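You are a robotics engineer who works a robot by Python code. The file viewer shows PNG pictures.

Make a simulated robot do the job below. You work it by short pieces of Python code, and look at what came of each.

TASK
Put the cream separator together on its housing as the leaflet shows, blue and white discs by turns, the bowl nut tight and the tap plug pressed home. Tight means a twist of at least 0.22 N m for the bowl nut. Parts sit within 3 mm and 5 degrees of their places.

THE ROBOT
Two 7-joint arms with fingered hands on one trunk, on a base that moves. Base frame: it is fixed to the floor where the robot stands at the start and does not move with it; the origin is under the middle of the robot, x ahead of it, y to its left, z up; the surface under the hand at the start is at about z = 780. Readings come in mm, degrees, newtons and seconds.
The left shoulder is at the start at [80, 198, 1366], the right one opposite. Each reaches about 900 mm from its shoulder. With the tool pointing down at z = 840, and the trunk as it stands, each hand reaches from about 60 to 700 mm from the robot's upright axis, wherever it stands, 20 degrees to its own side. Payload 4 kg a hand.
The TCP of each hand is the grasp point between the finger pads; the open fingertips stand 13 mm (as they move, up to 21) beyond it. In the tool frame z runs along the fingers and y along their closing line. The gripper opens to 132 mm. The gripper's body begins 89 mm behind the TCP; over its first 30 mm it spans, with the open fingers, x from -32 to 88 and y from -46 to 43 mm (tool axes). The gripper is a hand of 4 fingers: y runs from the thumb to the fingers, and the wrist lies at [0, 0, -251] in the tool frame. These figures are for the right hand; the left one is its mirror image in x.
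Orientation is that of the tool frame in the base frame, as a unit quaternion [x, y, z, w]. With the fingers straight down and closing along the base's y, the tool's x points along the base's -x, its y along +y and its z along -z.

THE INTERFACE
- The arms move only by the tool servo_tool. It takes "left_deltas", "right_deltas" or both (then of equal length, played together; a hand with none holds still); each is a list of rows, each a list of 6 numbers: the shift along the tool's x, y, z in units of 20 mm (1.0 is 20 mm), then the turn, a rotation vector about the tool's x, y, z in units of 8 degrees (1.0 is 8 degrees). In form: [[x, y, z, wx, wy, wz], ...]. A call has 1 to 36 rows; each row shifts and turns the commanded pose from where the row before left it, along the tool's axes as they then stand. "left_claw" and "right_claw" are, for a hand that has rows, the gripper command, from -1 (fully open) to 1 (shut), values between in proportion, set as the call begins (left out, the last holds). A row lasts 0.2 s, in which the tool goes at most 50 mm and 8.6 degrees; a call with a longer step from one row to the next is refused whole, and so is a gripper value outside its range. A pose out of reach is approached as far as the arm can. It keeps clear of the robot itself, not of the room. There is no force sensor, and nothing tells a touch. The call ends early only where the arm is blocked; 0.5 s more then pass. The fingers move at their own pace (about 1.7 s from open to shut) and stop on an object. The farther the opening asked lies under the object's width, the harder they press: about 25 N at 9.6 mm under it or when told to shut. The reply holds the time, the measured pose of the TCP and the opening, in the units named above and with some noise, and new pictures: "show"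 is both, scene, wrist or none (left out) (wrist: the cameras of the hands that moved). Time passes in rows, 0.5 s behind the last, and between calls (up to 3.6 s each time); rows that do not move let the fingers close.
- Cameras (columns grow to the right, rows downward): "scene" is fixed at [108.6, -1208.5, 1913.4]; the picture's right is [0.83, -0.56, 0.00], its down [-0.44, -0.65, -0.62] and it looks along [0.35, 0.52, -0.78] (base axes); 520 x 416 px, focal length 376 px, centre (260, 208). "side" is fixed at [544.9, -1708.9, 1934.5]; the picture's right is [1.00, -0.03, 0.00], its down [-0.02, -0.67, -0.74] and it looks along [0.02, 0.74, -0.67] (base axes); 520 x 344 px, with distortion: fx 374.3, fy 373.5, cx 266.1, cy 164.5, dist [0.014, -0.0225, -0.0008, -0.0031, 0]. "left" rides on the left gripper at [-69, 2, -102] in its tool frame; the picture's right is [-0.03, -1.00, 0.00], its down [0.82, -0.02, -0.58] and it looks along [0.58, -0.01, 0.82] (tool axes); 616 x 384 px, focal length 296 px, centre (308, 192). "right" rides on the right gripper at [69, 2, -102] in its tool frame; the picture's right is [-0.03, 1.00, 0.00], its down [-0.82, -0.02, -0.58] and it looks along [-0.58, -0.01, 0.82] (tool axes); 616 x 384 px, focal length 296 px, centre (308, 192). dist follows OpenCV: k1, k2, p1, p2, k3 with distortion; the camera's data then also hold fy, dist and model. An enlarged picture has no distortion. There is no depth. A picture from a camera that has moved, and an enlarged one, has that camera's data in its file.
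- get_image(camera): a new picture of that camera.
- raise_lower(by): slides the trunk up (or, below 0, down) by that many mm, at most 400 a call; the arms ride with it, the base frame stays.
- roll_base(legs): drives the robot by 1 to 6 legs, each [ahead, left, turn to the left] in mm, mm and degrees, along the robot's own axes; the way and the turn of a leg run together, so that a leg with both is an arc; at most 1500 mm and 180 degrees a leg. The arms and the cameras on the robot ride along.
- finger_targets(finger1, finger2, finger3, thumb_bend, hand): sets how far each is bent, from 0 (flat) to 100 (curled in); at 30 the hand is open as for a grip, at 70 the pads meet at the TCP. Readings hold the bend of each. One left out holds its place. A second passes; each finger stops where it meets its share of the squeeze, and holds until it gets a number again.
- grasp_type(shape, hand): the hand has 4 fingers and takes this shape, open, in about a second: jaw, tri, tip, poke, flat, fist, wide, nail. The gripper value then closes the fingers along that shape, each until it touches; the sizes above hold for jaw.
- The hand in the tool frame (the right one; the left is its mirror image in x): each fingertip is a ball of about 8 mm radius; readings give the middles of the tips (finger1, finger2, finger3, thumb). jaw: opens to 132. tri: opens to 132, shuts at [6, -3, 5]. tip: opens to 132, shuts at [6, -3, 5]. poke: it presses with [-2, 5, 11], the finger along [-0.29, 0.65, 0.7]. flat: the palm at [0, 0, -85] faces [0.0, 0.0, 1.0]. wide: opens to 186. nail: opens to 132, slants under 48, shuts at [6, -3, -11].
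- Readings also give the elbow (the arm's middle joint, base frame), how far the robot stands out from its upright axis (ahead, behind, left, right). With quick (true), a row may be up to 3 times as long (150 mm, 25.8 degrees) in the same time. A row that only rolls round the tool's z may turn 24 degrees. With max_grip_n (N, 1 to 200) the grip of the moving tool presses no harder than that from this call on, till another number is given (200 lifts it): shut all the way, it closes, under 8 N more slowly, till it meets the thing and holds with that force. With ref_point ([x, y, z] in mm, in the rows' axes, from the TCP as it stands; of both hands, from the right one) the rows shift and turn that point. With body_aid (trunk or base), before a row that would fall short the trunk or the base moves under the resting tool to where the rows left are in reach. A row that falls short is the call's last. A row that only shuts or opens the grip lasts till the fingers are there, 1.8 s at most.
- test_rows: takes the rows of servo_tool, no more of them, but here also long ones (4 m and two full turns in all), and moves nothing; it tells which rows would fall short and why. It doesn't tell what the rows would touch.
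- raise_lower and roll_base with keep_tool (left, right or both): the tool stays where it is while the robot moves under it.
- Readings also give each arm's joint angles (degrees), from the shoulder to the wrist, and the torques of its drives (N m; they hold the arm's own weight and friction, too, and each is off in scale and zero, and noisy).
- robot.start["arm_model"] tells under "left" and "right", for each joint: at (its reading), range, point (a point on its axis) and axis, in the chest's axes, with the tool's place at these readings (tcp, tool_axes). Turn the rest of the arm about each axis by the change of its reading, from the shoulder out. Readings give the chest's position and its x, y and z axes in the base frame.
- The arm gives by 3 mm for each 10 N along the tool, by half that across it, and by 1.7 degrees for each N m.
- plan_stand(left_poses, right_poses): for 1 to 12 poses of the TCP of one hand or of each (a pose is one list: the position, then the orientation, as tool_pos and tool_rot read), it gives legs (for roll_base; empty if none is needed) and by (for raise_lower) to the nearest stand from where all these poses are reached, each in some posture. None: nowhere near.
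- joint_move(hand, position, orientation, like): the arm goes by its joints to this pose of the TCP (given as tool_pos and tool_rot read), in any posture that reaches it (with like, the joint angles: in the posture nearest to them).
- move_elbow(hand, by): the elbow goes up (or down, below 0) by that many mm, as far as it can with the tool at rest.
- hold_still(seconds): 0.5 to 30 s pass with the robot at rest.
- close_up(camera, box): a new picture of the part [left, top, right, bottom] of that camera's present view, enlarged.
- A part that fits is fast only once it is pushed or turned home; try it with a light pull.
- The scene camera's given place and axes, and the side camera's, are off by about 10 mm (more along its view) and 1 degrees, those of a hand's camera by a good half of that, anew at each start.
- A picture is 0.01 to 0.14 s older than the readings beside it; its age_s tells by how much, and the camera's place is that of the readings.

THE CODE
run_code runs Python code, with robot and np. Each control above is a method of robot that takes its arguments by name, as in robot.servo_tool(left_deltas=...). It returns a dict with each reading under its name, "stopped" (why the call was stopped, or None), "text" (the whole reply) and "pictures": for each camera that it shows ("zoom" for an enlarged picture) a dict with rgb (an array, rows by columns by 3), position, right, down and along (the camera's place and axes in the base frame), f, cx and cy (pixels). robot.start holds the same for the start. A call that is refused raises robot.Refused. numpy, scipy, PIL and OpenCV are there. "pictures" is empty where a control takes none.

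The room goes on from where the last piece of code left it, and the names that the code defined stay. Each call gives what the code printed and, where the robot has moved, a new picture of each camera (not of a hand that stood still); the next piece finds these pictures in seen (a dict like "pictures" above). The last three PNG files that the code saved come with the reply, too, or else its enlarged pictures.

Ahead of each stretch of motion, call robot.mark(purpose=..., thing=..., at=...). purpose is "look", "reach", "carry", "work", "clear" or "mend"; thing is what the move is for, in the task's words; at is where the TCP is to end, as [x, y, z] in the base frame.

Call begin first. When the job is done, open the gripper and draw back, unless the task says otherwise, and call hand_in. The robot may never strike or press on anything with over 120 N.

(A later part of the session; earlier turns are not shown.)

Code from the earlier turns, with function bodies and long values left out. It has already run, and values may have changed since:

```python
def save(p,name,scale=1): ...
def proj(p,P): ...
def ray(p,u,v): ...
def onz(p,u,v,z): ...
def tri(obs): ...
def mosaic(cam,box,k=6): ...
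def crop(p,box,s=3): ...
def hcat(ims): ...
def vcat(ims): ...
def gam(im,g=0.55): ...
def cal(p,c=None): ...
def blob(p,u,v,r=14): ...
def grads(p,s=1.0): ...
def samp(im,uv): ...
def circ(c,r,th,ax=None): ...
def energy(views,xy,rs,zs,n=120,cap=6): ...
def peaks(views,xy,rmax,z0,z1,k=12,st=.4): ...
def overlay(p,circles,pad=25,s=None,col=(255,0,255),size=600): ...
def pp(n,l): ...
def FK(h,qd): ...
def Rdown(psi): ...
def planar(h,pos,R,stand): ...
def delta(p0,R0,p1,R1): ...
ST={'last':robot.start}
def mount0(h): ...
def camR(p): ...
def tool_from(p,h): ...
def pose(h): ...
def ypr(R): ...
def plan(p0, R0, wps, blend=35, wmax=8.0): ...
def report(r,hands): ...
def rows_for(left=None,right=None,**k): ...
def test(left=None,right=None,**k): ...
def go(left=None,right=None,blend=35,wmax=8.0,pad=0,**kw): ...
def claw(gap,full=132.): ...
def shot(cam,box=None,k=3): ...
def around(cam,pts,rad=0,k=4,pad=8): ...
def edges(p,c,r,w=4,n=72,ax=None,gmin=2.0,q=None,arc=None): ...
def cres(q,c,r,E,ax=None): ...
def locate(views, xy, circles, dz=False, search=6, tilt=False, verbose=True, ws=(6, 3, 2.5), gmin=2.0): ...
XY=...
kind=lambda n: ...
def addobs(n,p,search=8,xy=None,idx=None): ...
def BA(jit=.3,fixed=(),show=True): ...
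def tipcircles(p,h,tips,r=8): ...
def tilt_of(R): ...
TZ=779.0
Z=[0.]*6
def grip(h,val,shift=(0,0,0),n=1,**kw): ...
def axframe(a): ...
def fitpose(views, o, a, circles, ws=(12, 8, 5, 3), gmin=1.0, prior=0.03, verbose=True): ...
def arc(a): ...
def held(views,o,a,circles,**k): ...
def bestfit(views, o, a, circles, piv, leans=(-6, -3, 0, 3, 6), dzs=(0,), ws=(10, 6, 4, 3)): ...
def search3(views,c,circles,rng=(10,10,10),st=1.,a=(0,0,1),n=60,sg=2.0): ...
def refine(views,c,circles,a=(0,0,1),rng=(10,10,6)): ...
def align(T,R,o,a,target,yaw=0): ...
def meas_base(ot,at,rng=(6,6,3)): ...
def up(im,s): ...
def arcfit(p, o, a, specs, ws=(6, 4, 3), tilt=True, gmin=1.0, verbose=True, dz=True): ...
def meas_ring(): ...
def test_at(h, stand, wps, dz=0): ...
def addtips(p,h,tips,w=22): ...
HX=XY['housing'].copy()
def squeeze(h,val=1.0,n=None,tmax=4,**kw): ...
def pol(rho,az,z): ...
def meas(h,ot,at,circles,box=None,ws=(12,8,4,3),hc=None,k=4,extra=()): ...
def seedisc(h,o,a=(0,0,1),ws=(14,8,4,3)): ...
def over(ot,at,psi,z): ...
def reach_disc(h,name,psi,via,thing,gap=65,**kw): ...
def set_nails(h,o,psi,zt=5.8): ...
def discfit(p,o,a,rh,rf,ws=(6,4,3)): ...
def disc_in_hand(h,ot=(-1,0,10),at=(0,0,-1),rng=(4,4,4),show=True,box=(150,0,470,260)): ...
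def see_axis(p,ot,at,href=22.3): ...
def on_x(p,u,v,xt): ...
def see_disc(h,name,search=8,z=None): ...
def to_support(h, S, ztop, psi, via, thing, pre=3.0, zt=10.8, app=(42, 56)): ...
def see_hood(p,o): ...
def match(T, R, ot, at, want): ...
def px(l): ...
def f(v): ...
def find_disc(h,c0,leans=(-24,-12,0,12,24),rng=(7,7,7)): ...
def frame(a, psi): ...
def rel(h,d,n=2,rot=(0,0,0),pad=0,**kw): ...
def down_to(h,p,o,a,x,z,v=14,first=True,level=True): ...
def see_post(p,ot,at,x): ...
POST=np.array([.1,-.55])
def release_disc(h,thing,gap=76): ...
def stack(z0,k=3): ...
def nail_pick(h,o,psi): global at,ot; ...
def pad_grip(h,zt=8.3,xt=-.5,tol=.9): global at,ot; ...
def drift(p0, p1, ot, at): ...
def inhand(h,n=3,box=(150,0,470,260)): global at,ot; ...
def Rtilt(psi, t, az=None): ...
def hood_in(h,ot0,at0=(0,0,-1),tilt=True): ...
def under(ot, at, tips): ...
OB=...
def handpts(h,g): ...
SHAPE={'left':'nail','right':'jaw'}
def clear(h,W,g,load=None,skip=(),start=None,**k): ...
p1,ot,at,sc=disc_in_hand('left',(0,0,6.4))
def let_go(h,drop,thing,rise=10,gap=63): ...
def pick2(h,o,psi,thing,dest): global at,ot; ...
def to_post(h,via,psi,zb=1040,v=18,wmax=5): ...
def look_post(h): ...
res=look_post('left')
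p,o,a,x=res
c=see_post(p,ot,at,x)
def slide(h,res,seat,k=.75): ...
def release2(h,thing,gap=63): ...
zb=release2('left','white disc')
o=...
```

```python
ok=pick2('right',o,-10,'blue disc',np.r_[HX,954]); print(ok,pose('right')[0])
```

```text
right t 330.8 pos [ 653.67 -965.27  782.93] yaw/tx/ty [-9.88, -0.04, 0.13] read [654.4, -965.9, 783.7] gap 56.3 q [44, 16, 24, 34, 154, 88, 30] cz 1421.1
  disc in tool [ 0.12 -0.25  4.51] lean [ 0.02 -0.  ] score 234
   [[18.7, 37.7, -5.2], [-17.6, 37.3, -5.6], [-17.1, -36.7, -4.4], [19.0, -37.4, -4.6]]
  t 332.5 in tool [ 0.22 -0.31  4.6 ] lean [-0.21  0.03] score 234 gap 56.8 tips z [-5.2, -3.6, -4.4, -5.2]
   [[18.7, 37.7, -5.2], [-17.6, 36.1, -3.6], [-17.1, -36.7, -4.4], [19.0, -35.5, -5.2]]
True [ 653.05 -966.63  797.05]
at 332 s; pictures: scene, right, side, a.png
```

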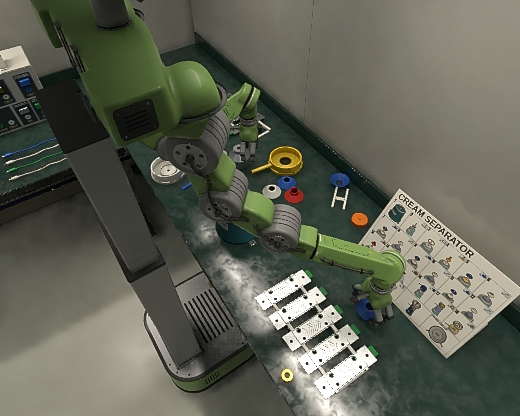

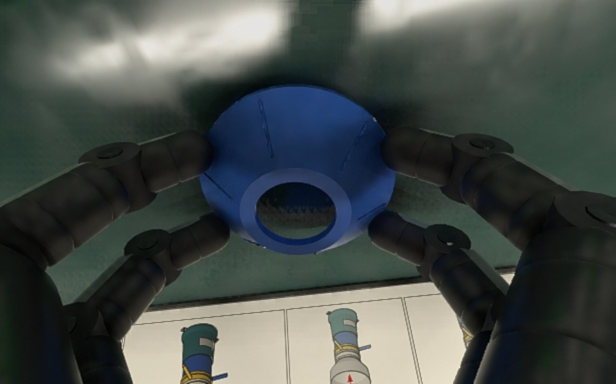

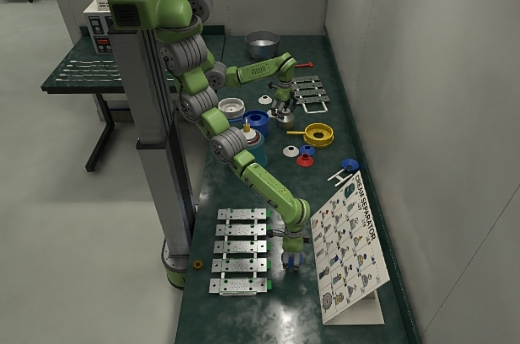

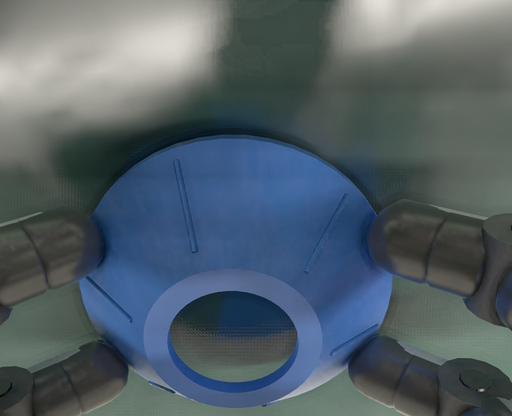

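```python
LOAD=[[0,0,0,8]]+[[30*np.cos(t),30*np.sin(t),-2,8] for t in np.arange(0,6.28,.7)]
def onto_post(h,via,psi,zb=984,v=26,wmax=5,other=None):
    R=Rdown(psi); top=np.r_[HX+POST,1041]-R@ot; d=np.array(via[-1][0])[:2]-top[:2]; d/=np.linalg.norm(d)
    W=via+[(top+np.r_[d*42,0],R,v,25),(top+np.r_[d*10,0],R,16,0),(top,R,8,0),(top-[0,0,12],R,8,0),(top-[0,0,1041-zb],R,14)]
    clear(h,W[:-2],57,load=LOAD,wmax=wmax)
    if not test(**{h:W},wmax=wmax): return None
    r=go(**{h:W},**(other or {}),wmax=wmax); return look_post(h)
T,R=pose('right')
res=onto_post('right',[((650,-900,850),Rdown(-5),22,40),((660,-660,1000),Rdown(20),28,70)],40)
if res: p,o,a,x=res; c=see_post(p,ot,at,x); print('hole - post top',(o+a*22.3-c)[:2]); save(overlay(p,ST['geo'],30,size=400),'a.png')
```

```text
clearance {'post': (8, 26)}
32 rows: every row is in reach
right t 340.0 pos [ 497.73 -441.09  991.2 ] yaw/tx/ty [40.03, 0.18, 0.31] read [497.5, -441.4, 991.8] gap 56.9 q [-49, -46, 65, 94, 121, 146, 39] cz 1426.0
  t 340.0 in tool [-0.   -0.35  4.87] lean [-0.14  0.03] score 196 gap 56.9 tips z [-5.2, -3.6, -4.4, -5.2]
  fit [496.96, -440.32, 0.26, -0.0, -0.0] n 74 med px 0.49
  hole - post [ 0.88 -0.54] bottom z 986.1 lean [-0.09 -0.2 ]
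  post top - axis [0.5  0.45] 0.84
hole - post top [ 0.48 -1.54]
at 340 s; pictures: scene, right, side, a.png
```

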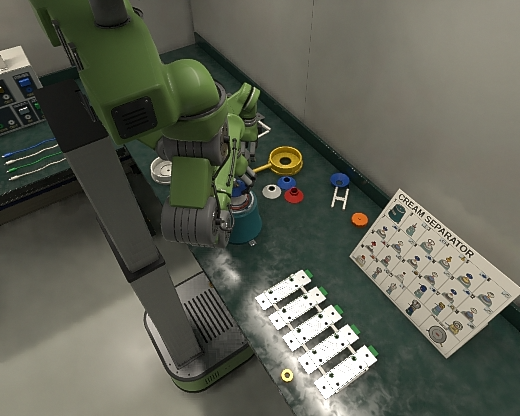

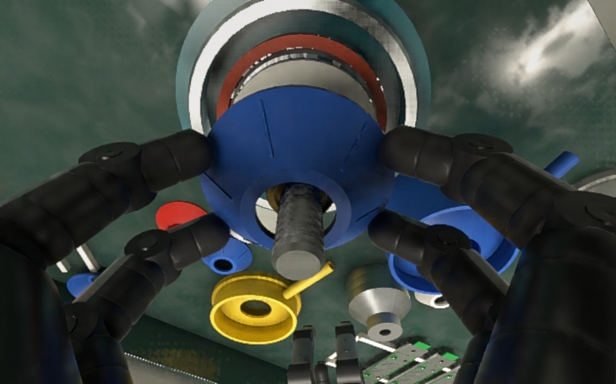

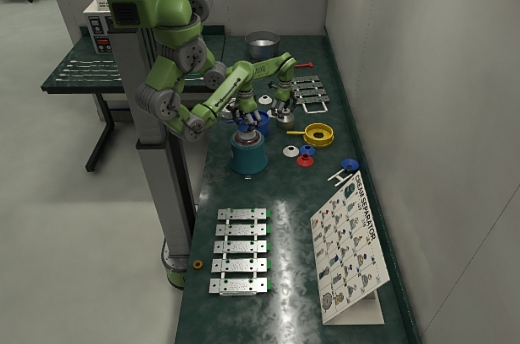

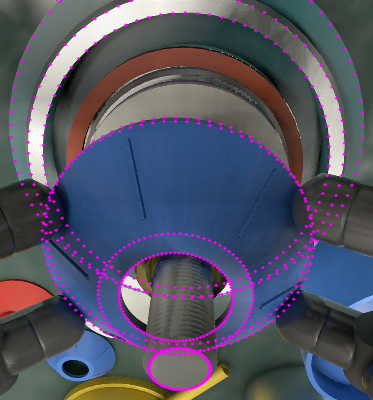

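```python
zb=slide('right',res,948.0)
if zb<952 and ot[2]>2: zb=release2('right','blue disc')
```

```text
right t 341.4 pos [ 499.71 -441.45  955.44] yaw/tx/ty [40.16, 0.1, 0.32] read [499.7, -440.4, 955.1] gap 56.9 q [-49, -41, 55, 95, 127, 138, 45] cz 1426.0
  t 341.4 in tool [ 0.  -0.3  4.9] lean [-0.14  0.1 ] score 137 gap 56.9 tips z [-5.2, -3.6, -4.4, -5.2]
  fit [498.92, -441.67, -0.14, -0.0, 0.0] n 47 med px 0.47
  hole - post [0.87 0.5 ] bottom z 950.7 lean [-0.06 -0.16]
  disc in tool [-0.44  0.72 19.34] lean [-0.38  0.06] score 171
  fit [497.75, -440.36, 0.22, -0.0, -0.0] n 97 med px 0.55
  hole - post [0.94 0.26] bottom z 947.9 lean [ 0.13 -0.08]
at 343 s; pictures: scene, right, side, a.png, s.png
```

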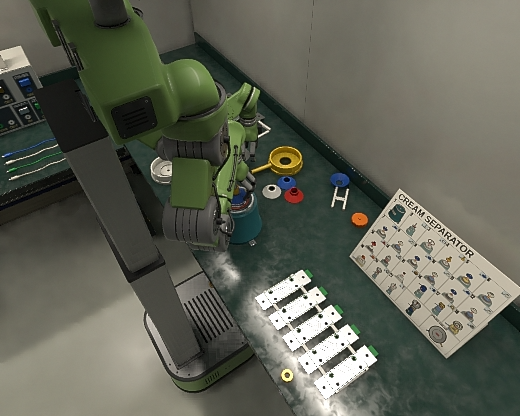

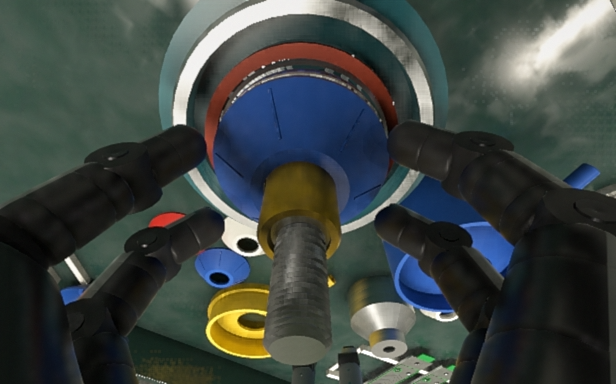

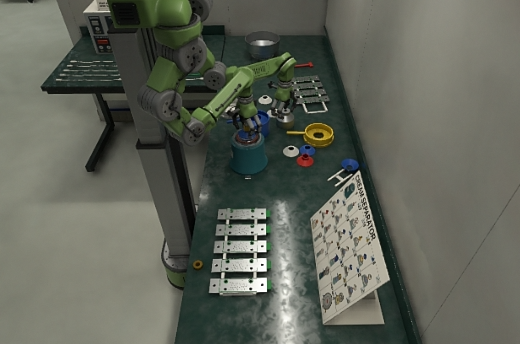

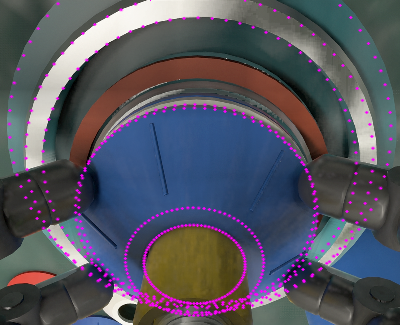

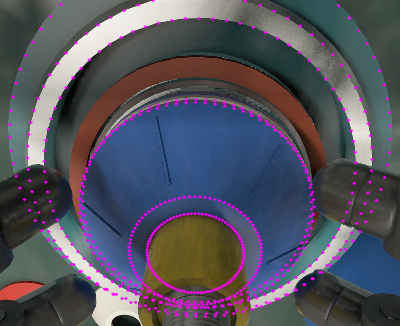

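```python
OB['stack']=(*HX,30,962); OB['tube']=(*HX,20,972)
T,R=pose('right'); WR=[(T+[0,0,78],R,24,14),((600,-560,1040),Rdown(30),32,60),((700,-660,940),Rdown(15),32)]
G=np.array([*XY['w_a'],TZ+4]); psi=175
WL=[((690,-345,880),Rdown(168),14,30),(G+[0,0,40],Rdown(psi),12)]
clear('right',WR,63); clear('left',WL+[(G,Rdown(psi),10)],57)
if test(left=WL+[(G,Rdown(psi),10)],right=WR):
    robot.mark(purpose='reach',thing='white disc',at=[float(v) for v in G])
    r=go(left=WL,right=WR); print(r['left_fingertips'])
    o=see_disc('left','w_a')
```

```text
clearance {'stack': (15, 0), 'post': (4, 4), 'tube': (15, 0)}
clearance {'red': (8, 16)}
17 rows: every row is in reach
left t 346.5 pos [ 698.48 -372.66  822.14] yaw/tx/ty [175.15, 0.2, -0.01] read [698.3, -372.7, 822.6] gap 56.8 q [-19, 1, 15, 75, 144, 111, 68] cz 1423.9
right t 346.5 pos [ 699.5  -661.77  941.29] yaw/tx/ty [14.7, 0.03, -0.14] read [699.4, -661.7, 942.3] gap 62.9 q [3, -21, 59, 66, 132, 131, 24] cz 1423.9
[[-18.3, 37.3, -5.0], [19.0, 37.2, -5.9], [17.4, -37.4, -4.1], [-18.2, -35.6, -4.2]]
disc [ 699.76 -372.54  778.27] lean [-0.2   0.07] in tool [ 1.11 -0.23 43.88] n 295 0.29
at 346 s; pictures: scene, right, left, side, d.png
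```

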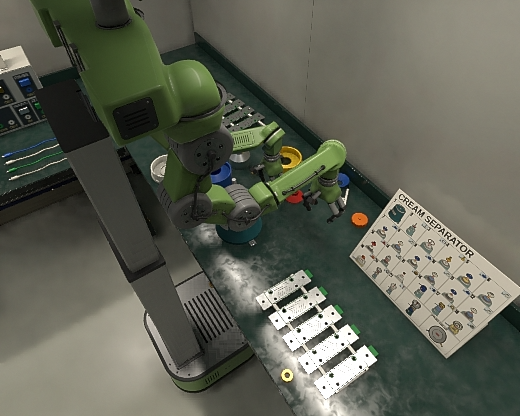

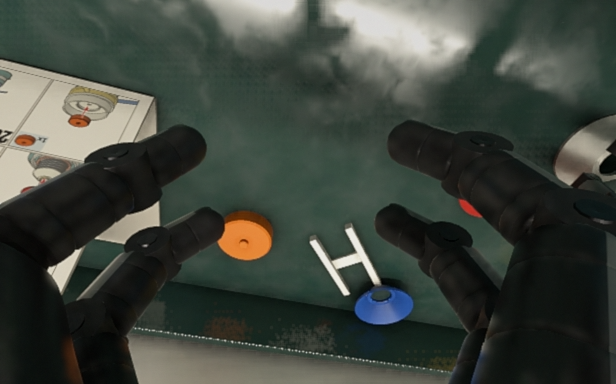

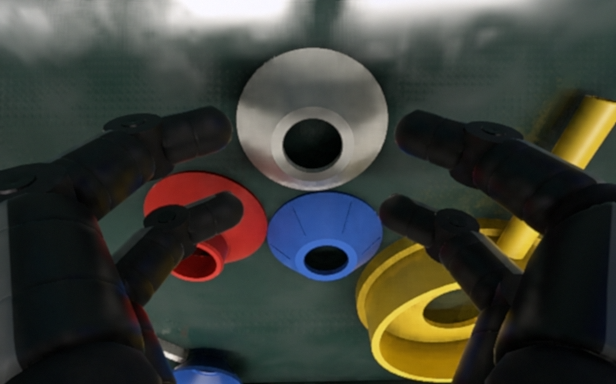

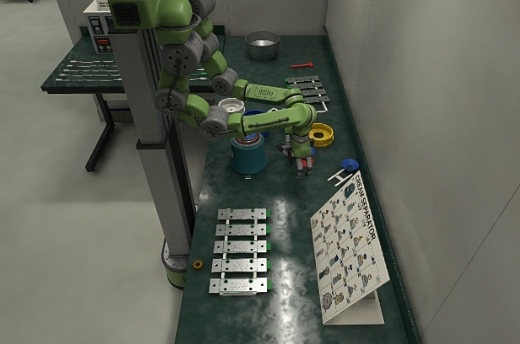

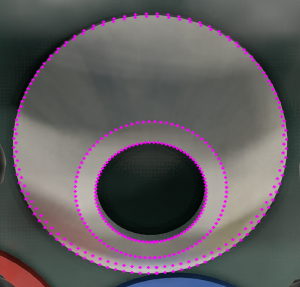

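```python
o[2]=779.0
ok=pick2('left',o,psi,'white disc',np.r_[HX,960]); print(ok)
if ok:
    res=onto_post('left',[((690,-368,900),Rdown(165),24,50),((640,-385,1030),Rdown(140),26,50)],125)
    if res: p,o,a,x=res; c=see_post(p,ot,at,x); print('hole - post top',(o+a*22.3-c)[:2]); save(overlay(p,ST['geo'],30,size=400),'a.png')
```

```text
left t 348.0 pos [ 702.1  -372.54  785.22] yaw/tx/ty [175.02, 0.27, 0.08] read [700.7, -372.4, 784.9] gap 56.8 q [-18, 5, 10, 68, 149, 101, 73] cz 1424.2
  disc in tool [-1.25 -0.1   5.75] lean [ 0.22 -0.08] score 218
   [[-18.3, 37.3, -5.0], [19.0, 37.2, -5.9], [17.4, -37.4, -4.1], [-17.8, -36.9, -5.2]]
  t 349.8 in tool [-1.45 -0.03  5.88] lean [-0.31 -0.04] score 204 gap 56.8 tips z [-4.4, -4.2, -4.8, -4.6]
   [[-18.2, 36.7, -4.4], [18.6, 35.9, -4.2], [17.9, -35.9, -4.8], [-17.8, -36.1, -4.6]]
True
clearance {'post': (9, 17), 'red': (18, 0)}
23 rows: every row is in reach
left t 354.9 pos [ 500.99 -442.42  990.04] yaw/tx/ty [125.09, -0.17, -0.17] read [500.1, -443.0, 989.9] gap 56.9 q [-48, -43, 59, 96, 121, 147, 24] cz 1432.8
  t 354.9 in tool [-1.33 -0.1   6.59] lean [-0.4   0.02] score 166 gap 56.9 tips z [-4.4, -4.9, -4.8, -4.6]
  fit [497.87, -440.88, -0.25, -0.0, -0.0] n 62 med px 0.28
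  hole - post [2.3  0.33] bottom z 983.7 lean [-0.08  0.49]
  post top - axis [ 0.5  -0.55] 0.86
hole - post top [1.9  0.33]
at 355 s; pictures: scene, left, side, a.png
```

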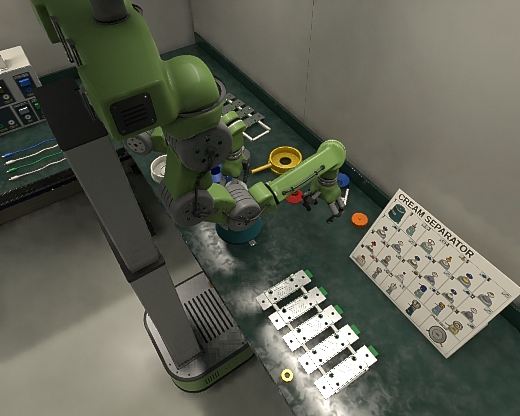

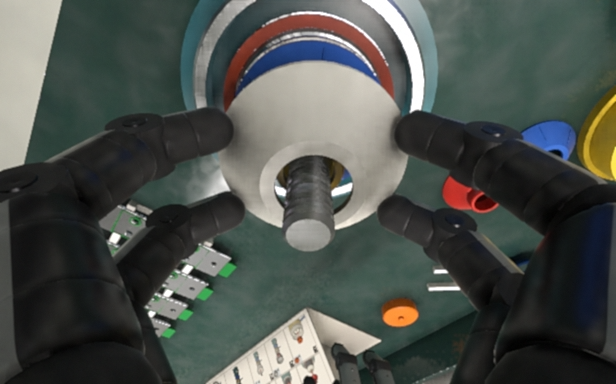

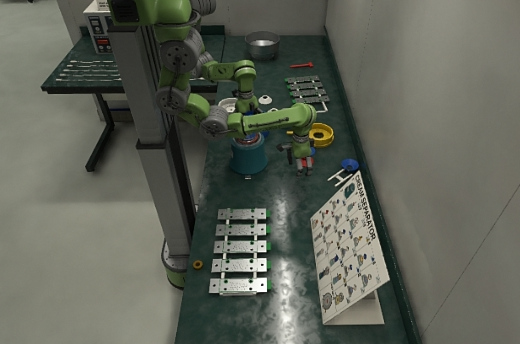

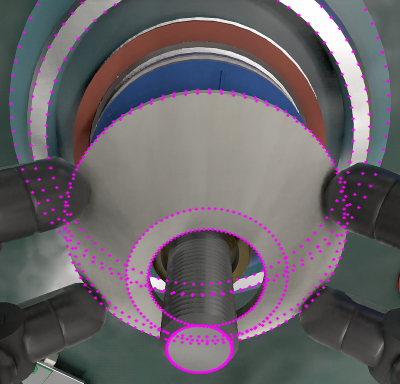

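```python
zb=slide('left',res,952.2,k=.9)
if zb<956 and ot[2]>3.5:
    zb=release2('left','white disc')
    if zb<954.5:
        OB['stack']=(*HX,30,966); OB['tube']=(*HX,20,976)
        T,R=pose('left'); G=np.array([*XY['b_b'],TZ+4]); psi=63
        WL=[(T+[0,0,76],R,24,10),((600,-405,1050),Rdown(105),32,60),((760,-372,900),Rdown(68),35,50),(G+[0,0,40],Rdown(psi),22)]
        clear('left',WL+[(G,Rdown(psi),10)],57)
        if test(left=WL+[(G,Rdown(psi),10)]):
            robot.mark(purpose='reach',thing='blue disc',at=[float(v) for v in G])
            r=go(left=WL,left_claw=claw(57.3)); print(r['left_fingertips'])
            o=see_disc('left','b_b')
```

```text
left t 357.0 pos [ 497.94 -442.3   960.13] yaw/tx/ty [125.0, -0.21, -0.18] read [497.3, -442.6, 959.1] gap 56.9 q [-48, -39, 51, 98, 126, 140, 30] cz 1432.8
  t 357.0 in tool [-1.34 -0.12  6.62] lean [-0.32 -0.03] score 164 gap 56.9 tips z [-4.4, -4.9, -4.8, -4.6]
  fit [497.65, -440.92, 0.55, -0.0, 0.0] n 75 med px 0.5
  hole - post [-0.48  0.49] bottom z 953.0 lean [0.05 0.46]
  disc in tool [-1.83 -0.74 21.03] lean [0.39 0.24] score 149
  fit [498.87, -440.7, 0.73, 0.0, 0.0] n 100 med px 0.43
  hole - post [-0.55  0.97] bottom z 952.8 lean [ 0.28 -0.2 ]
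clearance {'stack': (21, 0), 'post': (15, 4), 'yel': (16, 21), 'red': (20, 18), 'tube': (18, 0)}
22 rows: every row is in reach
left t 363.3 pos [ 779.35 -369.29  824.04] yaw/tx/ty [63.03, -0.02, 0.06] read [778.3, -368.5, 823.5] gap 56.8 q [-15, 12, 31, 36, 152, 94, -40] cz 1432.7
[[-18.0, 36.6, -4.0], [17.6, 36.8, -4.6], [18.0, -37.4, -4.0], [-18.9, -37.0, -4.0]]
disc [ 777.81 -367.91  779.61] lean [ 0.2  -0.11] in tool [-0.5   1.96 44.43] n 310 0.25
at 363 s; pictures: scene, left, side, a.png, s.png, d.png
```

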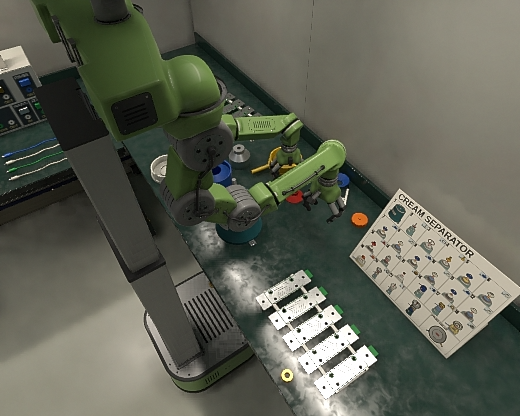

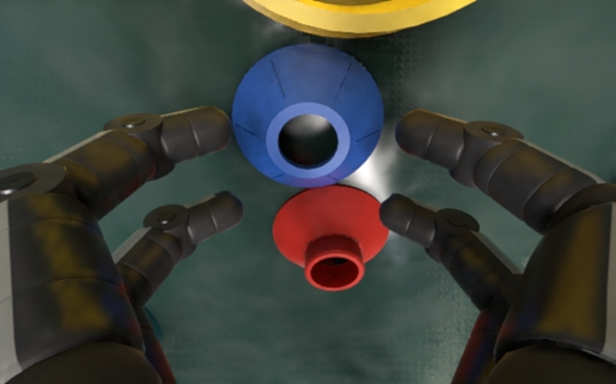

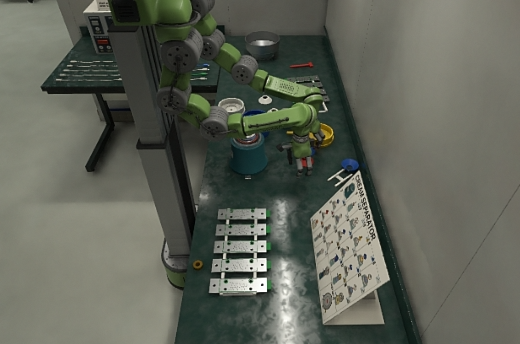

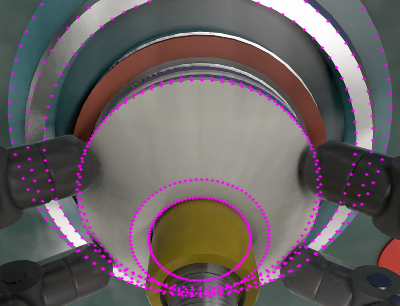

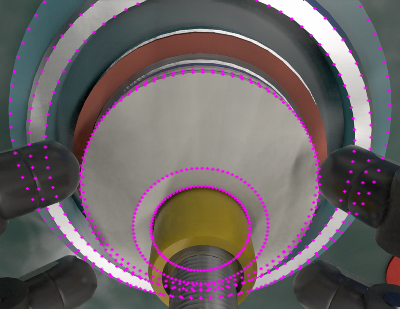

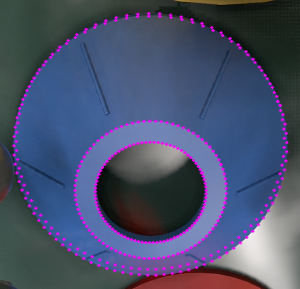

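```python
o[2]=779.2
ok=pick2('left',o,psi,'blue disc',np.r_[HX,964]); print(ok)
if ok:
    res=onto_post('left',[((765,-368,880),Rdown(66),22,50),((650,-385,1030),Rdown(82),26,60)],92)
    if res: p,o,a,x=res; c=see_post(p,ot,at,x); print('hole - post top',(o+a*22.3-c)[:2]); save(overlay(p,ST['geo'],30,size=400),'a.png')
```

```text
left t 364.9 pos [ 778.25 -366.63  785.25] yaw/tx/ty [63.07, 0.18, 0.05] read [777.1, -367.6, 785.0] gap 56.8 q [-15, 17, 23, 33, 155, 86, -37] cz 1425.0
  disc in tool [0.5  0.51 5.65] lean [-0.04 -0.22] score 220
   [[-18.0, 36.6, -4.7], [17.1, 36.7, -5.3], [18.0, -37.4, -4.0], [-17.7, -36.6, -4.7]]
  t 366.2 in tool [ 0.38 -0.11  6.38] lean [ 0.27 -0.42] score 206 gap 57.3 tips z [-4.9, -5.0, -4.8, -5.1]
   [[-17.9, 35.0, -4.9], [18.4, 36.0, -5.0], [18.0, -35.9, -4.8], [-18.7, -35.0, -5.1]]
True
clearance {'post': (9, 18), 'yel': (6, 0), 'red': (11, 0)}
25 rows: every row is in reach
left t 371.6 pos [ 496.82 -440.63  992.23] yaw/tx/ty [92.16, -0.04, -0.03] read [497.0, -441.0, 992.3] gap 57.1 q [-49, -44, 61, 96, 120, 148, -8] cz 1430.6
  t 371.6 in tool [ 0.5  -0.2   6.88] lean [-0.07 -0.39] score 205 gap 57.1 tips z [-4.9, -5.0, -4.8, -5.1]
  fit [497.8, -439.82, 0.68, -0.0, 0.0] n 56 med px 0.32
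  hole - post [-0.71 -0.72] bottom z 984.7 lean [0.43 0.11]
  post top - axis [ 0.1  -0.75] 0.84
hole - post top [-0.71 -0.52]
at 372 s; pictures: scene, left, side, a.png
```

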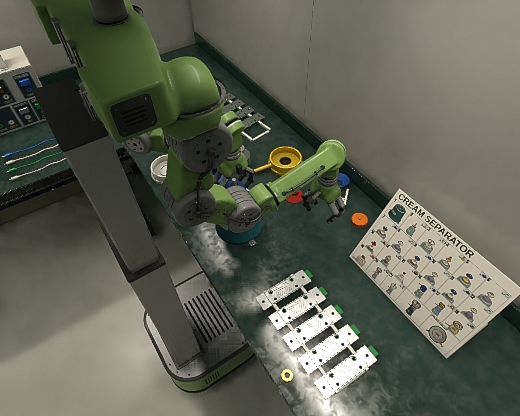

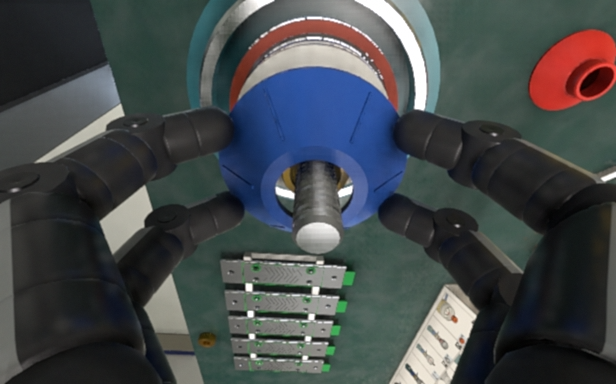

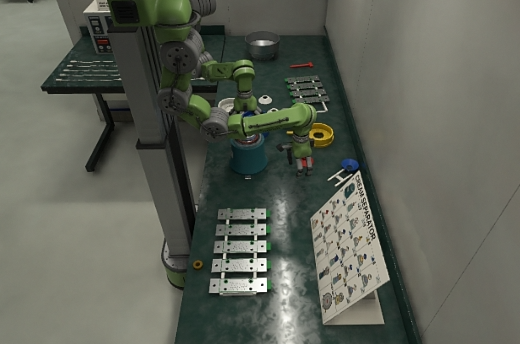

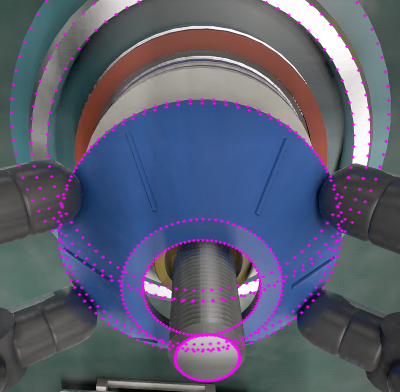

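```python
zb=slide('left',res,956.8,k=.8)
if zb<960.5 and ot[2]>3.5:
    zb=release2('left','blue disc')
    if zb<959:
        OB['stack']=(*HX,30,970); OB['tube']=(*HX,20,980)
        T,R=pose('left'); G=np.array([*XY['w1'],TZ+4]); psi=119
        WL=[(T+[0,8,26],R,18,12),(T+[12,85,32],Rdown(95),32,40),((610,-130,940),Rdown(114),36,60),((632,-58,880),Rdown(psi),28,20),(G+[0,0,40],Rdown(psi),20)]
        clear('left',WL+[(G,Rdown(psi),10)],57)
        if test(left=WL+[(G,Rdown(psi),10)]):
            robot.mark(purpose='reach',thing='white disc',at=[float(v) for v in G])
            r=go(left=WL,left_claw=claw(57.3)); print(r['left_fingertips'])
            o=see_disc('left','w1')
```

```text
left t 372.8 pos [ 498.13 -439.59  964.7 ] yaw/tx/ty [92.04, -0.01, -0.0] read [497.1, -440.0, 965.9] gap 57.1 q [-48, -41, 54, 98, 125, 142, -4] cz 1430.6
  t 372.8 in tool [ 0.49 -0.19  6.89] lean [-0.   -0.37] score 168 gap 57.1 tips z [-4.9, -5.0, -4.8, -5.1]
  fit [497.75, -440.53, -0.81, -0.0, 0.0] n 72 med px 0.5
  hole - post [0.64 1.02] bottom z 958.6 lean [0.38 0.01]
  disc in tool [ 1.39 -0.44 22.98] lean [ 0.33 -0.05] score 188
  fit [497.64, -440.52, -0.12, -0.0, -0.0] n 91 med px 0.26
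  hole - post [0.16 0.89] bottom z 956.9 lean [-0.01 -0.26]
clearance {'stack': (20, 0), 'post': (10, 1), 'tube': (16, 0)}
22 rows: left hand would fall short: row 9 (row 9: the arm would meet the robot's body; short by 18.0 mm and 1.0 degrees; another posture of the arm reaches the last pose; with body_aid the robot looks for a place from which the rows are in reach)
at 374 s; pictures: scene, left, side, a.png, s.png
```

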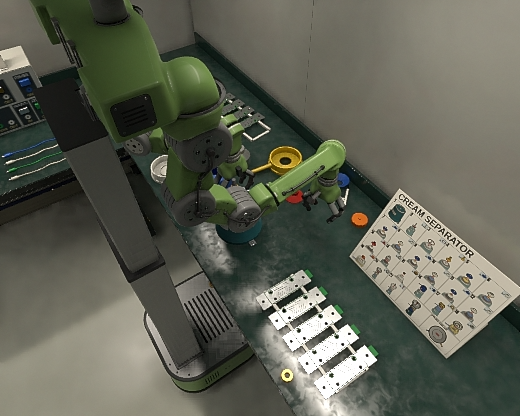

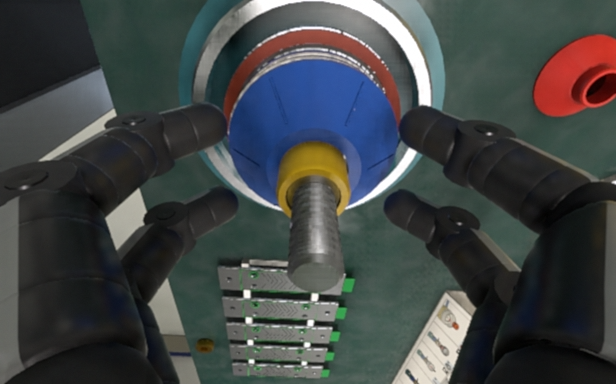

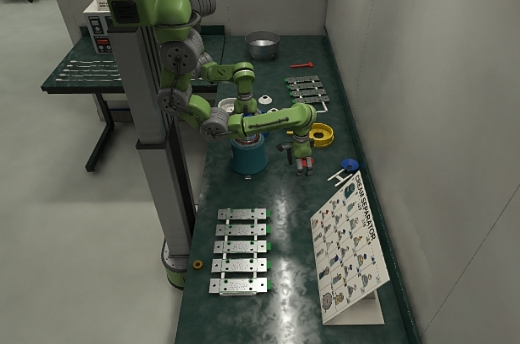

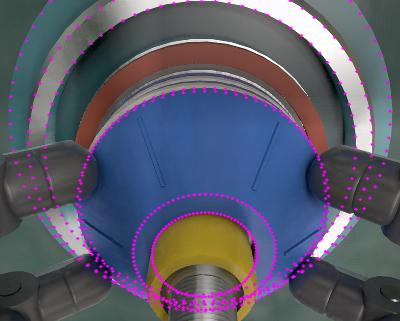

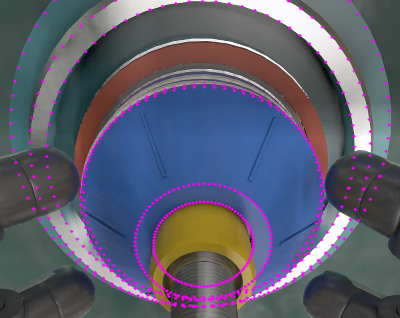

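```python
WL=[(T+[0,4,70],R,24,12),((600,-360,1045),Rdown(98),34,60),((665,-170,950),Rdown(112),36,70),((634,-62,880),Rdown(psi),30,25),(G+[0,0,40],Rdown(psi),20)]
clear('left',WL+[(G,Rdown(psi),10)],57)
if test(left=WL+[(G,Rdown(psi),10)]):
    robot.mark(purpose='reach',thing='white disc',at=[float(v) for v in G])
    r=go(left=WL,left_claw=claw(57.3)); print(r['left_fingertips'])
    o=see_disc('left','w1')
```

```text
clearance {'stack': (23, 0), 'post': (13, 3), 'tube': (19, 0)}
25 rows: every row is in reach
left t 379.2 pos [635.47 -55.83 824.68] yaw/tx/ty [118.58, -0.22, -0.11] read [634.2, -56.6, 823.4] gap 57.3 q [32, -15, 38, 64, 146, 106, -36] cz 1427.1
[[-18.1, 36.5, -4.0], [17.7, 35.5, -4.2], [17.7, -35.8, -4.3], [-19.4, -36.2, -3.3]]
disc [633.96 -54.75 779.37] lean [-0.04 -0.06] in tool [-1.67  0.62 45.32] n 311 0.27
at 379 s; pictures: scene, left, side, d.png
```

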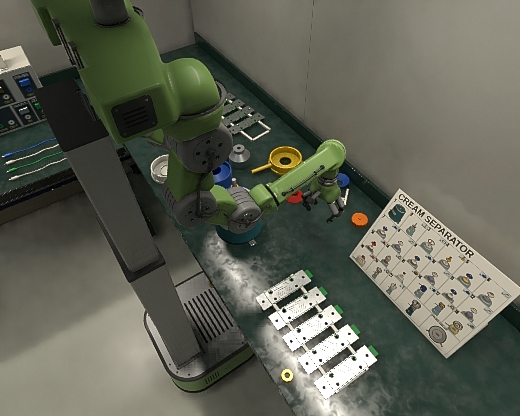

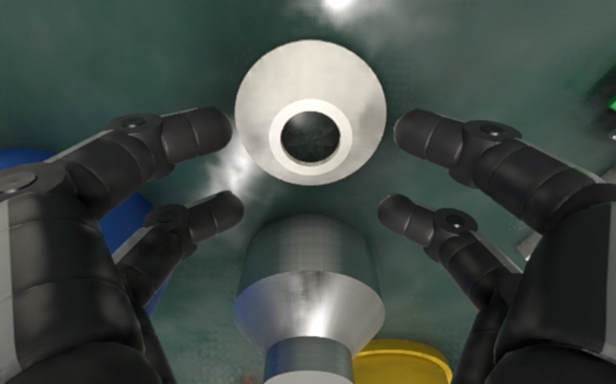

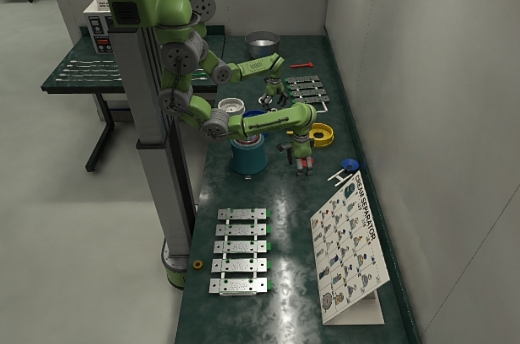

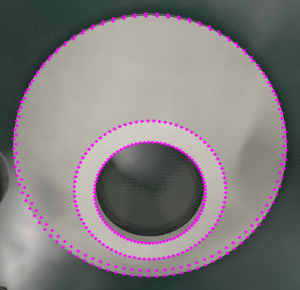

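```python
o[2]=779.2
ok=pick2('left',o,psi,'white disc',np.r_[HX,968]); print(ok)
if ok:
    res=onto_post('left',[((636,-62,895),Rdown(117),22,30),((662,-200,965),Rdown(108),26,70),((615,-355,1040),Rdown(98),26,50)],92)
    if res: p,o,a,x=res; c=see_post(p,ot,at,x); print('hole - post top',(o+a*22.3-c)[:2]); save(overlay(p,ST['geo'],30,size=400),'a.png')
```

```text
left t 380.7 pos [635.02 -54.35 786.03] yaw/tx/ty [119.1, 0.18, 0.37] read [634.4, -54.5, 784.4] gap 57.1 q [32, -10, 32, 60, 150, 97, -32] cz 1427.8
  disc in tool [0.15 0.6  5.62] lean [-0.15 -0.31] score 208
   [[-17.9, 36.3, -5.2], [18.1, 37.0, -5.1], [17.7, -35.8, -4.3], [-19.4, -36.2, -3.3]]
  t 382.3 in tool [0.1  0.15 5.67] lean [0.07 0.09] score 211 gap 56.7 tips z [-5.2, -5.5, -4.9, -4.8]
   [[-17.9, 36.3, -5.2], [17.5, 36.1, -5.5], [17.9, -36.0, -4.9], [-18.9, -35.1, -4.8]]
True
clearance {'post': (9, 24), 'hood': (22, 1)}
30 rows: every row is in reach
left t 388.9 pos [ 498.25 -442.16  988.07] yaw/tx/ty [92.33, 0.08, 0.11] read [496.9, -441.9, 987.3] gap 56.7 q [-49, -43, 59, 96, 121, 146, -7] cz 1432.8
  t 388.9 in tool [ 0.05 -0.28  6.44] lean [-0.52 -0.68] score 175 gap 56.7 tips z [-4.8, -5.5, -4.9, -4.2]
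  fit [497.9, -440.52, 0.62, -0.0, -0.0] n 57 med px 0.43
  hole - post [ 0.77 -0.95] bottom z 981.0 lean [0.58 0.44]
  post top - axis [ 0.1  -0.95] 0.72
hole - post top [ 0.77 -0.55]
at 389 s; pictures: scene, left, side, a.png
```

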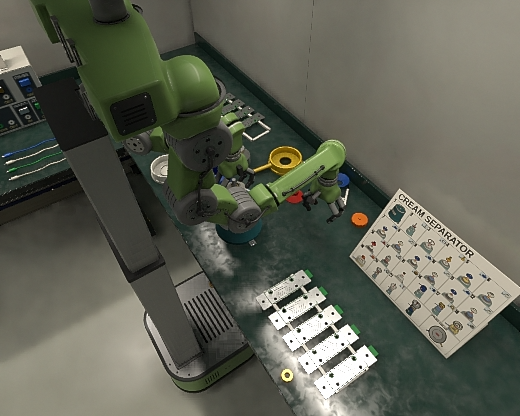

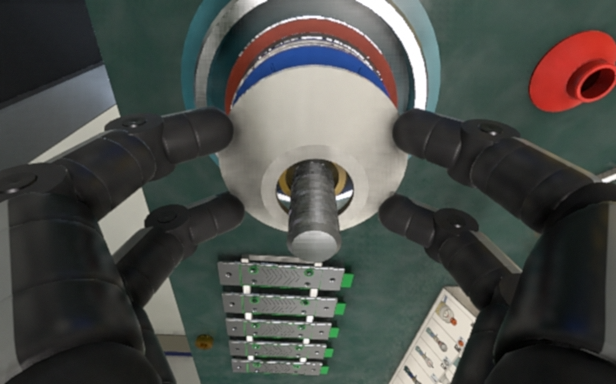

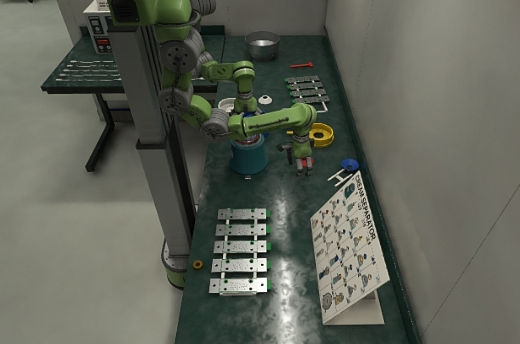

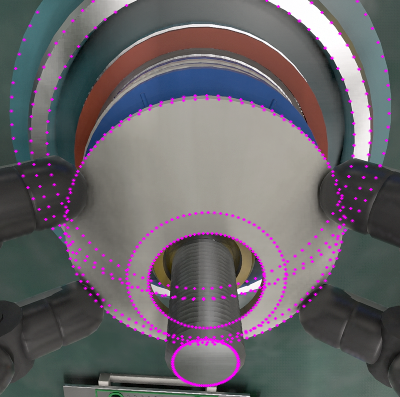

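```python
zb=slide('left',res,961.2,k=.8)
if zb<965 and ot[2]>3.5: zb=release2('left','white disc')
OB['stack']=(*HX,30,975); OB['tube']=(*HX,20,984)
vs=[around(c,[[954,-495,790],[880,-570,785],[879,-689,790]],50,6) for c in ('side','scene')]
save(hcat([gam(up(v['rgb'],1.5),.7) for v in vs]+[gam(shot('right',[290,200,440,345],5)['rgb'],.7)]),'b.png')
```

```text
left t 390.5 pos [ 497.95 -442.62  968.2 ] yaw/tx/ty [92.28, 0.0, 0.08] read [496.8, -443.1, 968.4] gap 56.7 q [-49, -41, 54, 97, 125, 142, -4] cz 1432.8
  t 390.5 in tool [-0.02 -0.32  6.53] lean [-0.42 -0.71] score 141 gap 56.7 tips z [-4.8, -5.5, -4.9, -4.8]
  fit [498.21, -441.12, -0.75, 0.0, 0.0] n 61 med px 0.29
  hole - post [ 0.23 -0.76] bottom z 962.4 lean [0.69 0.36]
  disc in tool [ 0.65  0.11 21.93] lean [ 0.13 -0.18] score 178
  fit [498.59, -439.21, 0.71, -0.0, 0.0] n 72 med px 0.29
  hole - post [-0.57 -0.14] bottom z 961.3 lean [ 0.13 -0.15]
at 392 s; pictures: scene, left, side, a.png, s.png, b.png
```

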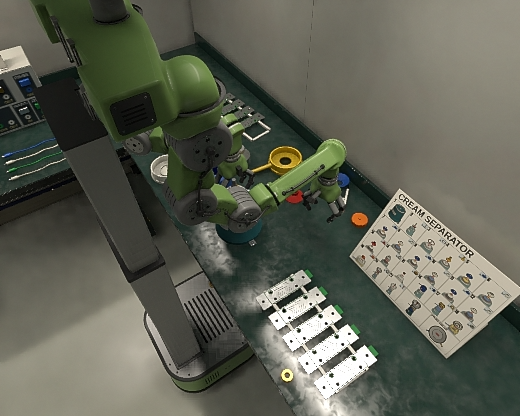

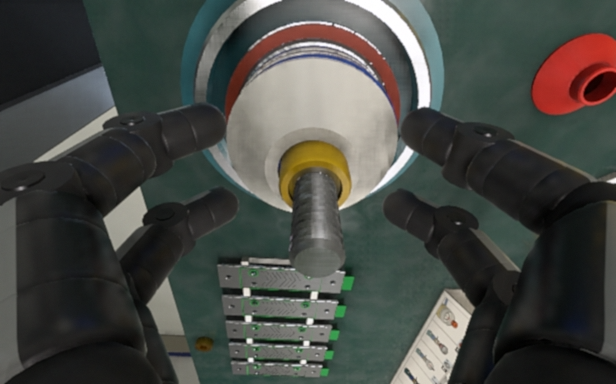

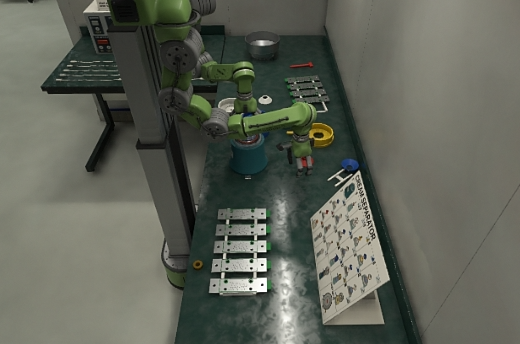

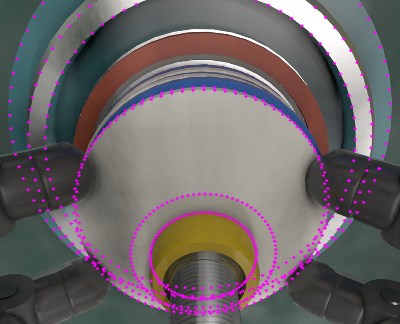

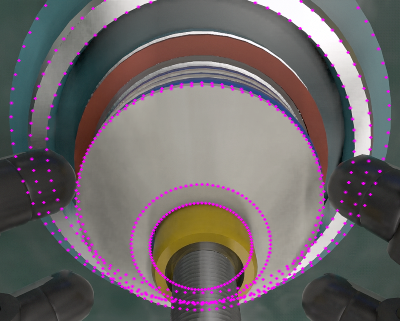

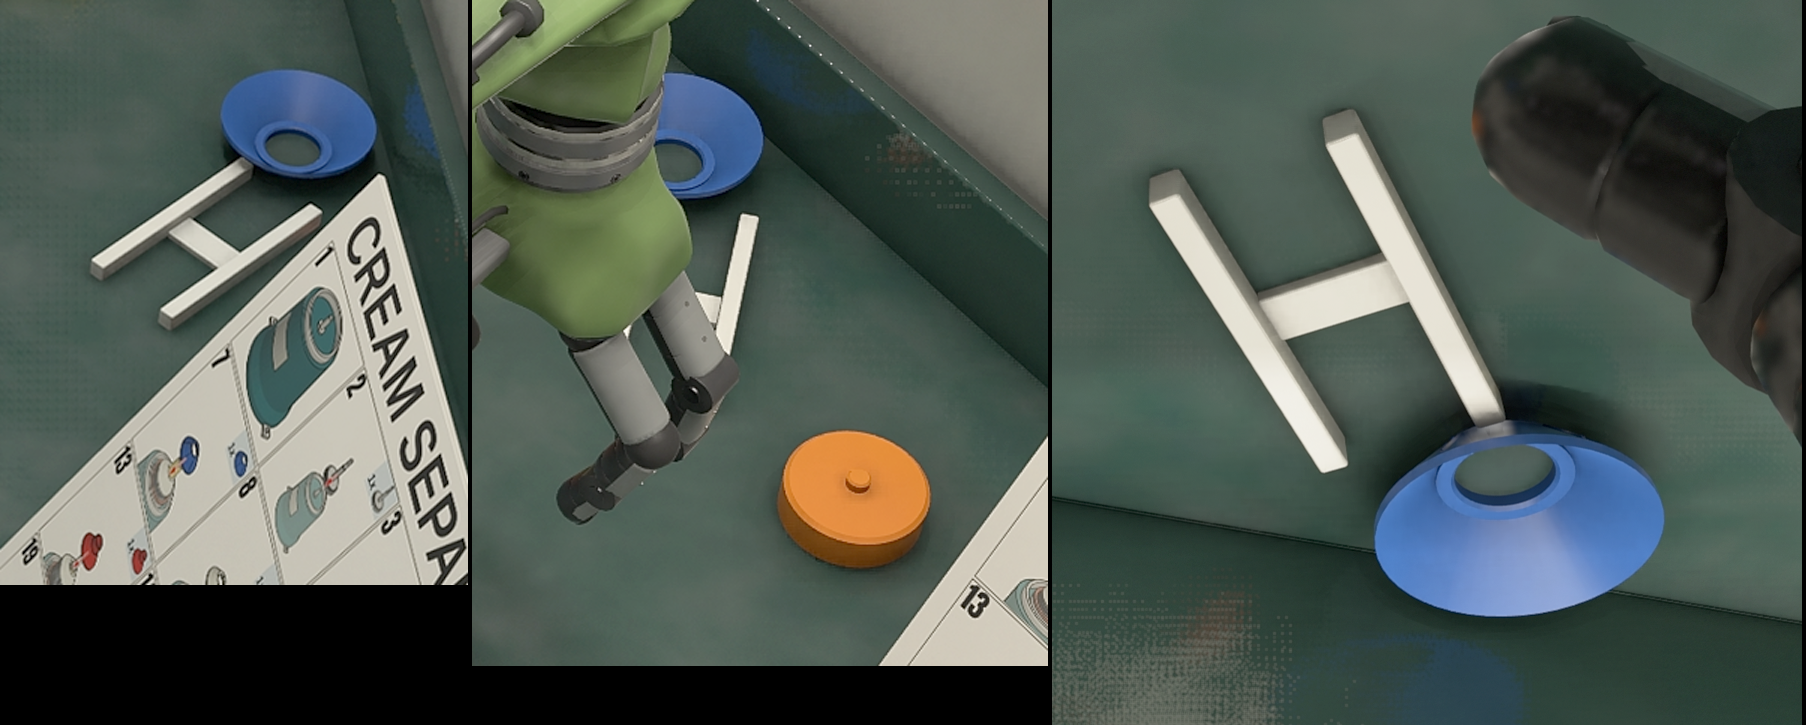

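```python
def Rzx(z,x):
    z=np.array(z,float); z/=np.linalg.norm(z); x=np.array(x,float); x-=z*(x@z); x/=np.linalg.norm(x); return np.stack([x,np.cross(z,x),z],1)
def test2(wl,wr,sh=(0,0,0)):
    rows={}
    for h,w in (('left',wl),('right',wr)):
        p,R=pose(h); rows[h+'_deltas']=[]
        for q,Rw in w: q=np.array(q,float)+sh; rows[h+'_deltas'].append([float(v) for v in delta(p,R,q,Rw)]); p,R=q,Rw
    t=robot.test_rows(**rows)['text']; print('; '.join(l for l in t.split('\n') if 'fingertips at' not in l))
vs=[around('side',[[954,-495,790]],60,6),shot('right',[330,260,440,345],6)]
INV=[(38,0),(35,0),(14,19.3)]
c,e=refine(vs,[954,-495,801.3],[(38,0),(14,-19.3)],rng=(6,6,0)); print('b3',c,e); XY['b3']=c[:2]
save(hcat([overlay(v,[(*c,38),(*c[:2],782,14)],40,size=350) for v in vs]),'a.png')
pr=shot('right',None,1); pl=shot('left',None,1); save(gam(up(pr['rgb'],2),.55),'b.png')
B=np.r_[XY['b3'],803]
for t in (4,7,10):
    for dz in (-170,-200,-230):
        R=Rtilt(8,t,13); print(t,dz,end=' '); test_at('right',(244.9,-442.1),[((860,-540,900),R),(B+[0,0,40],R),(B,R)],dz=dz)
RH=Rzx((0,1,0),(-1,0,0)); LH=Rzx((0,-1,0),(0,0,1)); Rl=Rzx((0,-1,-1),(0,-1,1)); Rr=Rzx((0,1,-1),(-1,0,0))
for Hp in ((690,-540,980),(720,-520,1000)):
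    Hp=np.array(Hp,float)
    test2([((500,-440,1050),Rdown(92)),((680,-300,1040),Rdown(90)),((700,-380,1000),Rl),(Hp+[0,80,0],LH),(Hp+[0,30,0],LH),(Hp+[0,5,0],LH)],[((700,-660,950),Rdown(10)),((700,-660,950),Rdown(5)),((700,-620,970),Rr),(Hp,RH),(Hp,RH),(Hp,RH)])
```

```text
b3 [ 954.4 -493.8  801.3] 3.264271335836437
4 -170 (244.9, -442.1) right hand would fall short: row 2, 3 (row 2: the arm is stretched; short by 5.0 mm and 0.0 degrees; the last pose is in reach with the trunk moved by -100.0 mm; with body_aid the robot looks for a place from which the rows are in reach)
4 -200 (244.9, -442.1) right hand would fall short: row 3 (row 3: the arm is stretched; short by 21.0 mm and 0.0 degrees; the last pose is in reach with the trunk moved by -50.0 mm; with body_aid the robot looks for a place from which the rows are in reach)
4 -230 (244.9, -442.1) every row is in reach
7 -170 (244.9, -442.1) right hand would fall short: row 3 (row 3: the arm is stretched; short by 8.0 mm and 0.0 degrees; the last pose is in reach with the trunk moved by -50.0 mm; with body_aid the robot looks for a place from which the rows are in reach)
7 -200 (244.9, -442.1) every row is in reach
7 -230 (244.9, -442.1) every row is in reach
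10 -170 (244.9, -442.1) every row is in reach
10 -200 (244.9, -442.1) every row is in reach
10 -230 (244.9, -442.1) every row is in reach
left hand would fall short: row 3, 4, 5, 6 (row 3: joint 5 at its end (1 is at the shoulder); short by 13.0 mm and 7.0 degrees; another posture of the arm reaches the last pose; with body_aid the robot looks for a place from which the rows are in reach); right hand would fall short: row 4, 5, 6 (row 4: joint 5 at its end (1 is at the shoulder); short by 74.0 mm and 41.0 degrees; another posture of the arm reaches the last pose; with body_aid the robot looks for a place from which the rows are in reach)
left hand would fall short: row 3, 4, 5, 6 (row 3: joint 5 at its end (1 is at the shoulder); short by 13.0 mm and 7.0 degrees; another posture of the arm reaches the last pose; with body_aid the robot looks for a place from which the rows are in reach); right hand would fall short: row 4, 5, 6 (row 4: joint 5 at its end (1 is at the shoulder); short by 97.0 mm and 41.0 degrees; another posture of the arm reaches the last pose; with body_aid the robot looks for a place from which the rows are in reach)
at 392 s; pictures: scene, side, a.png, b.png
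```

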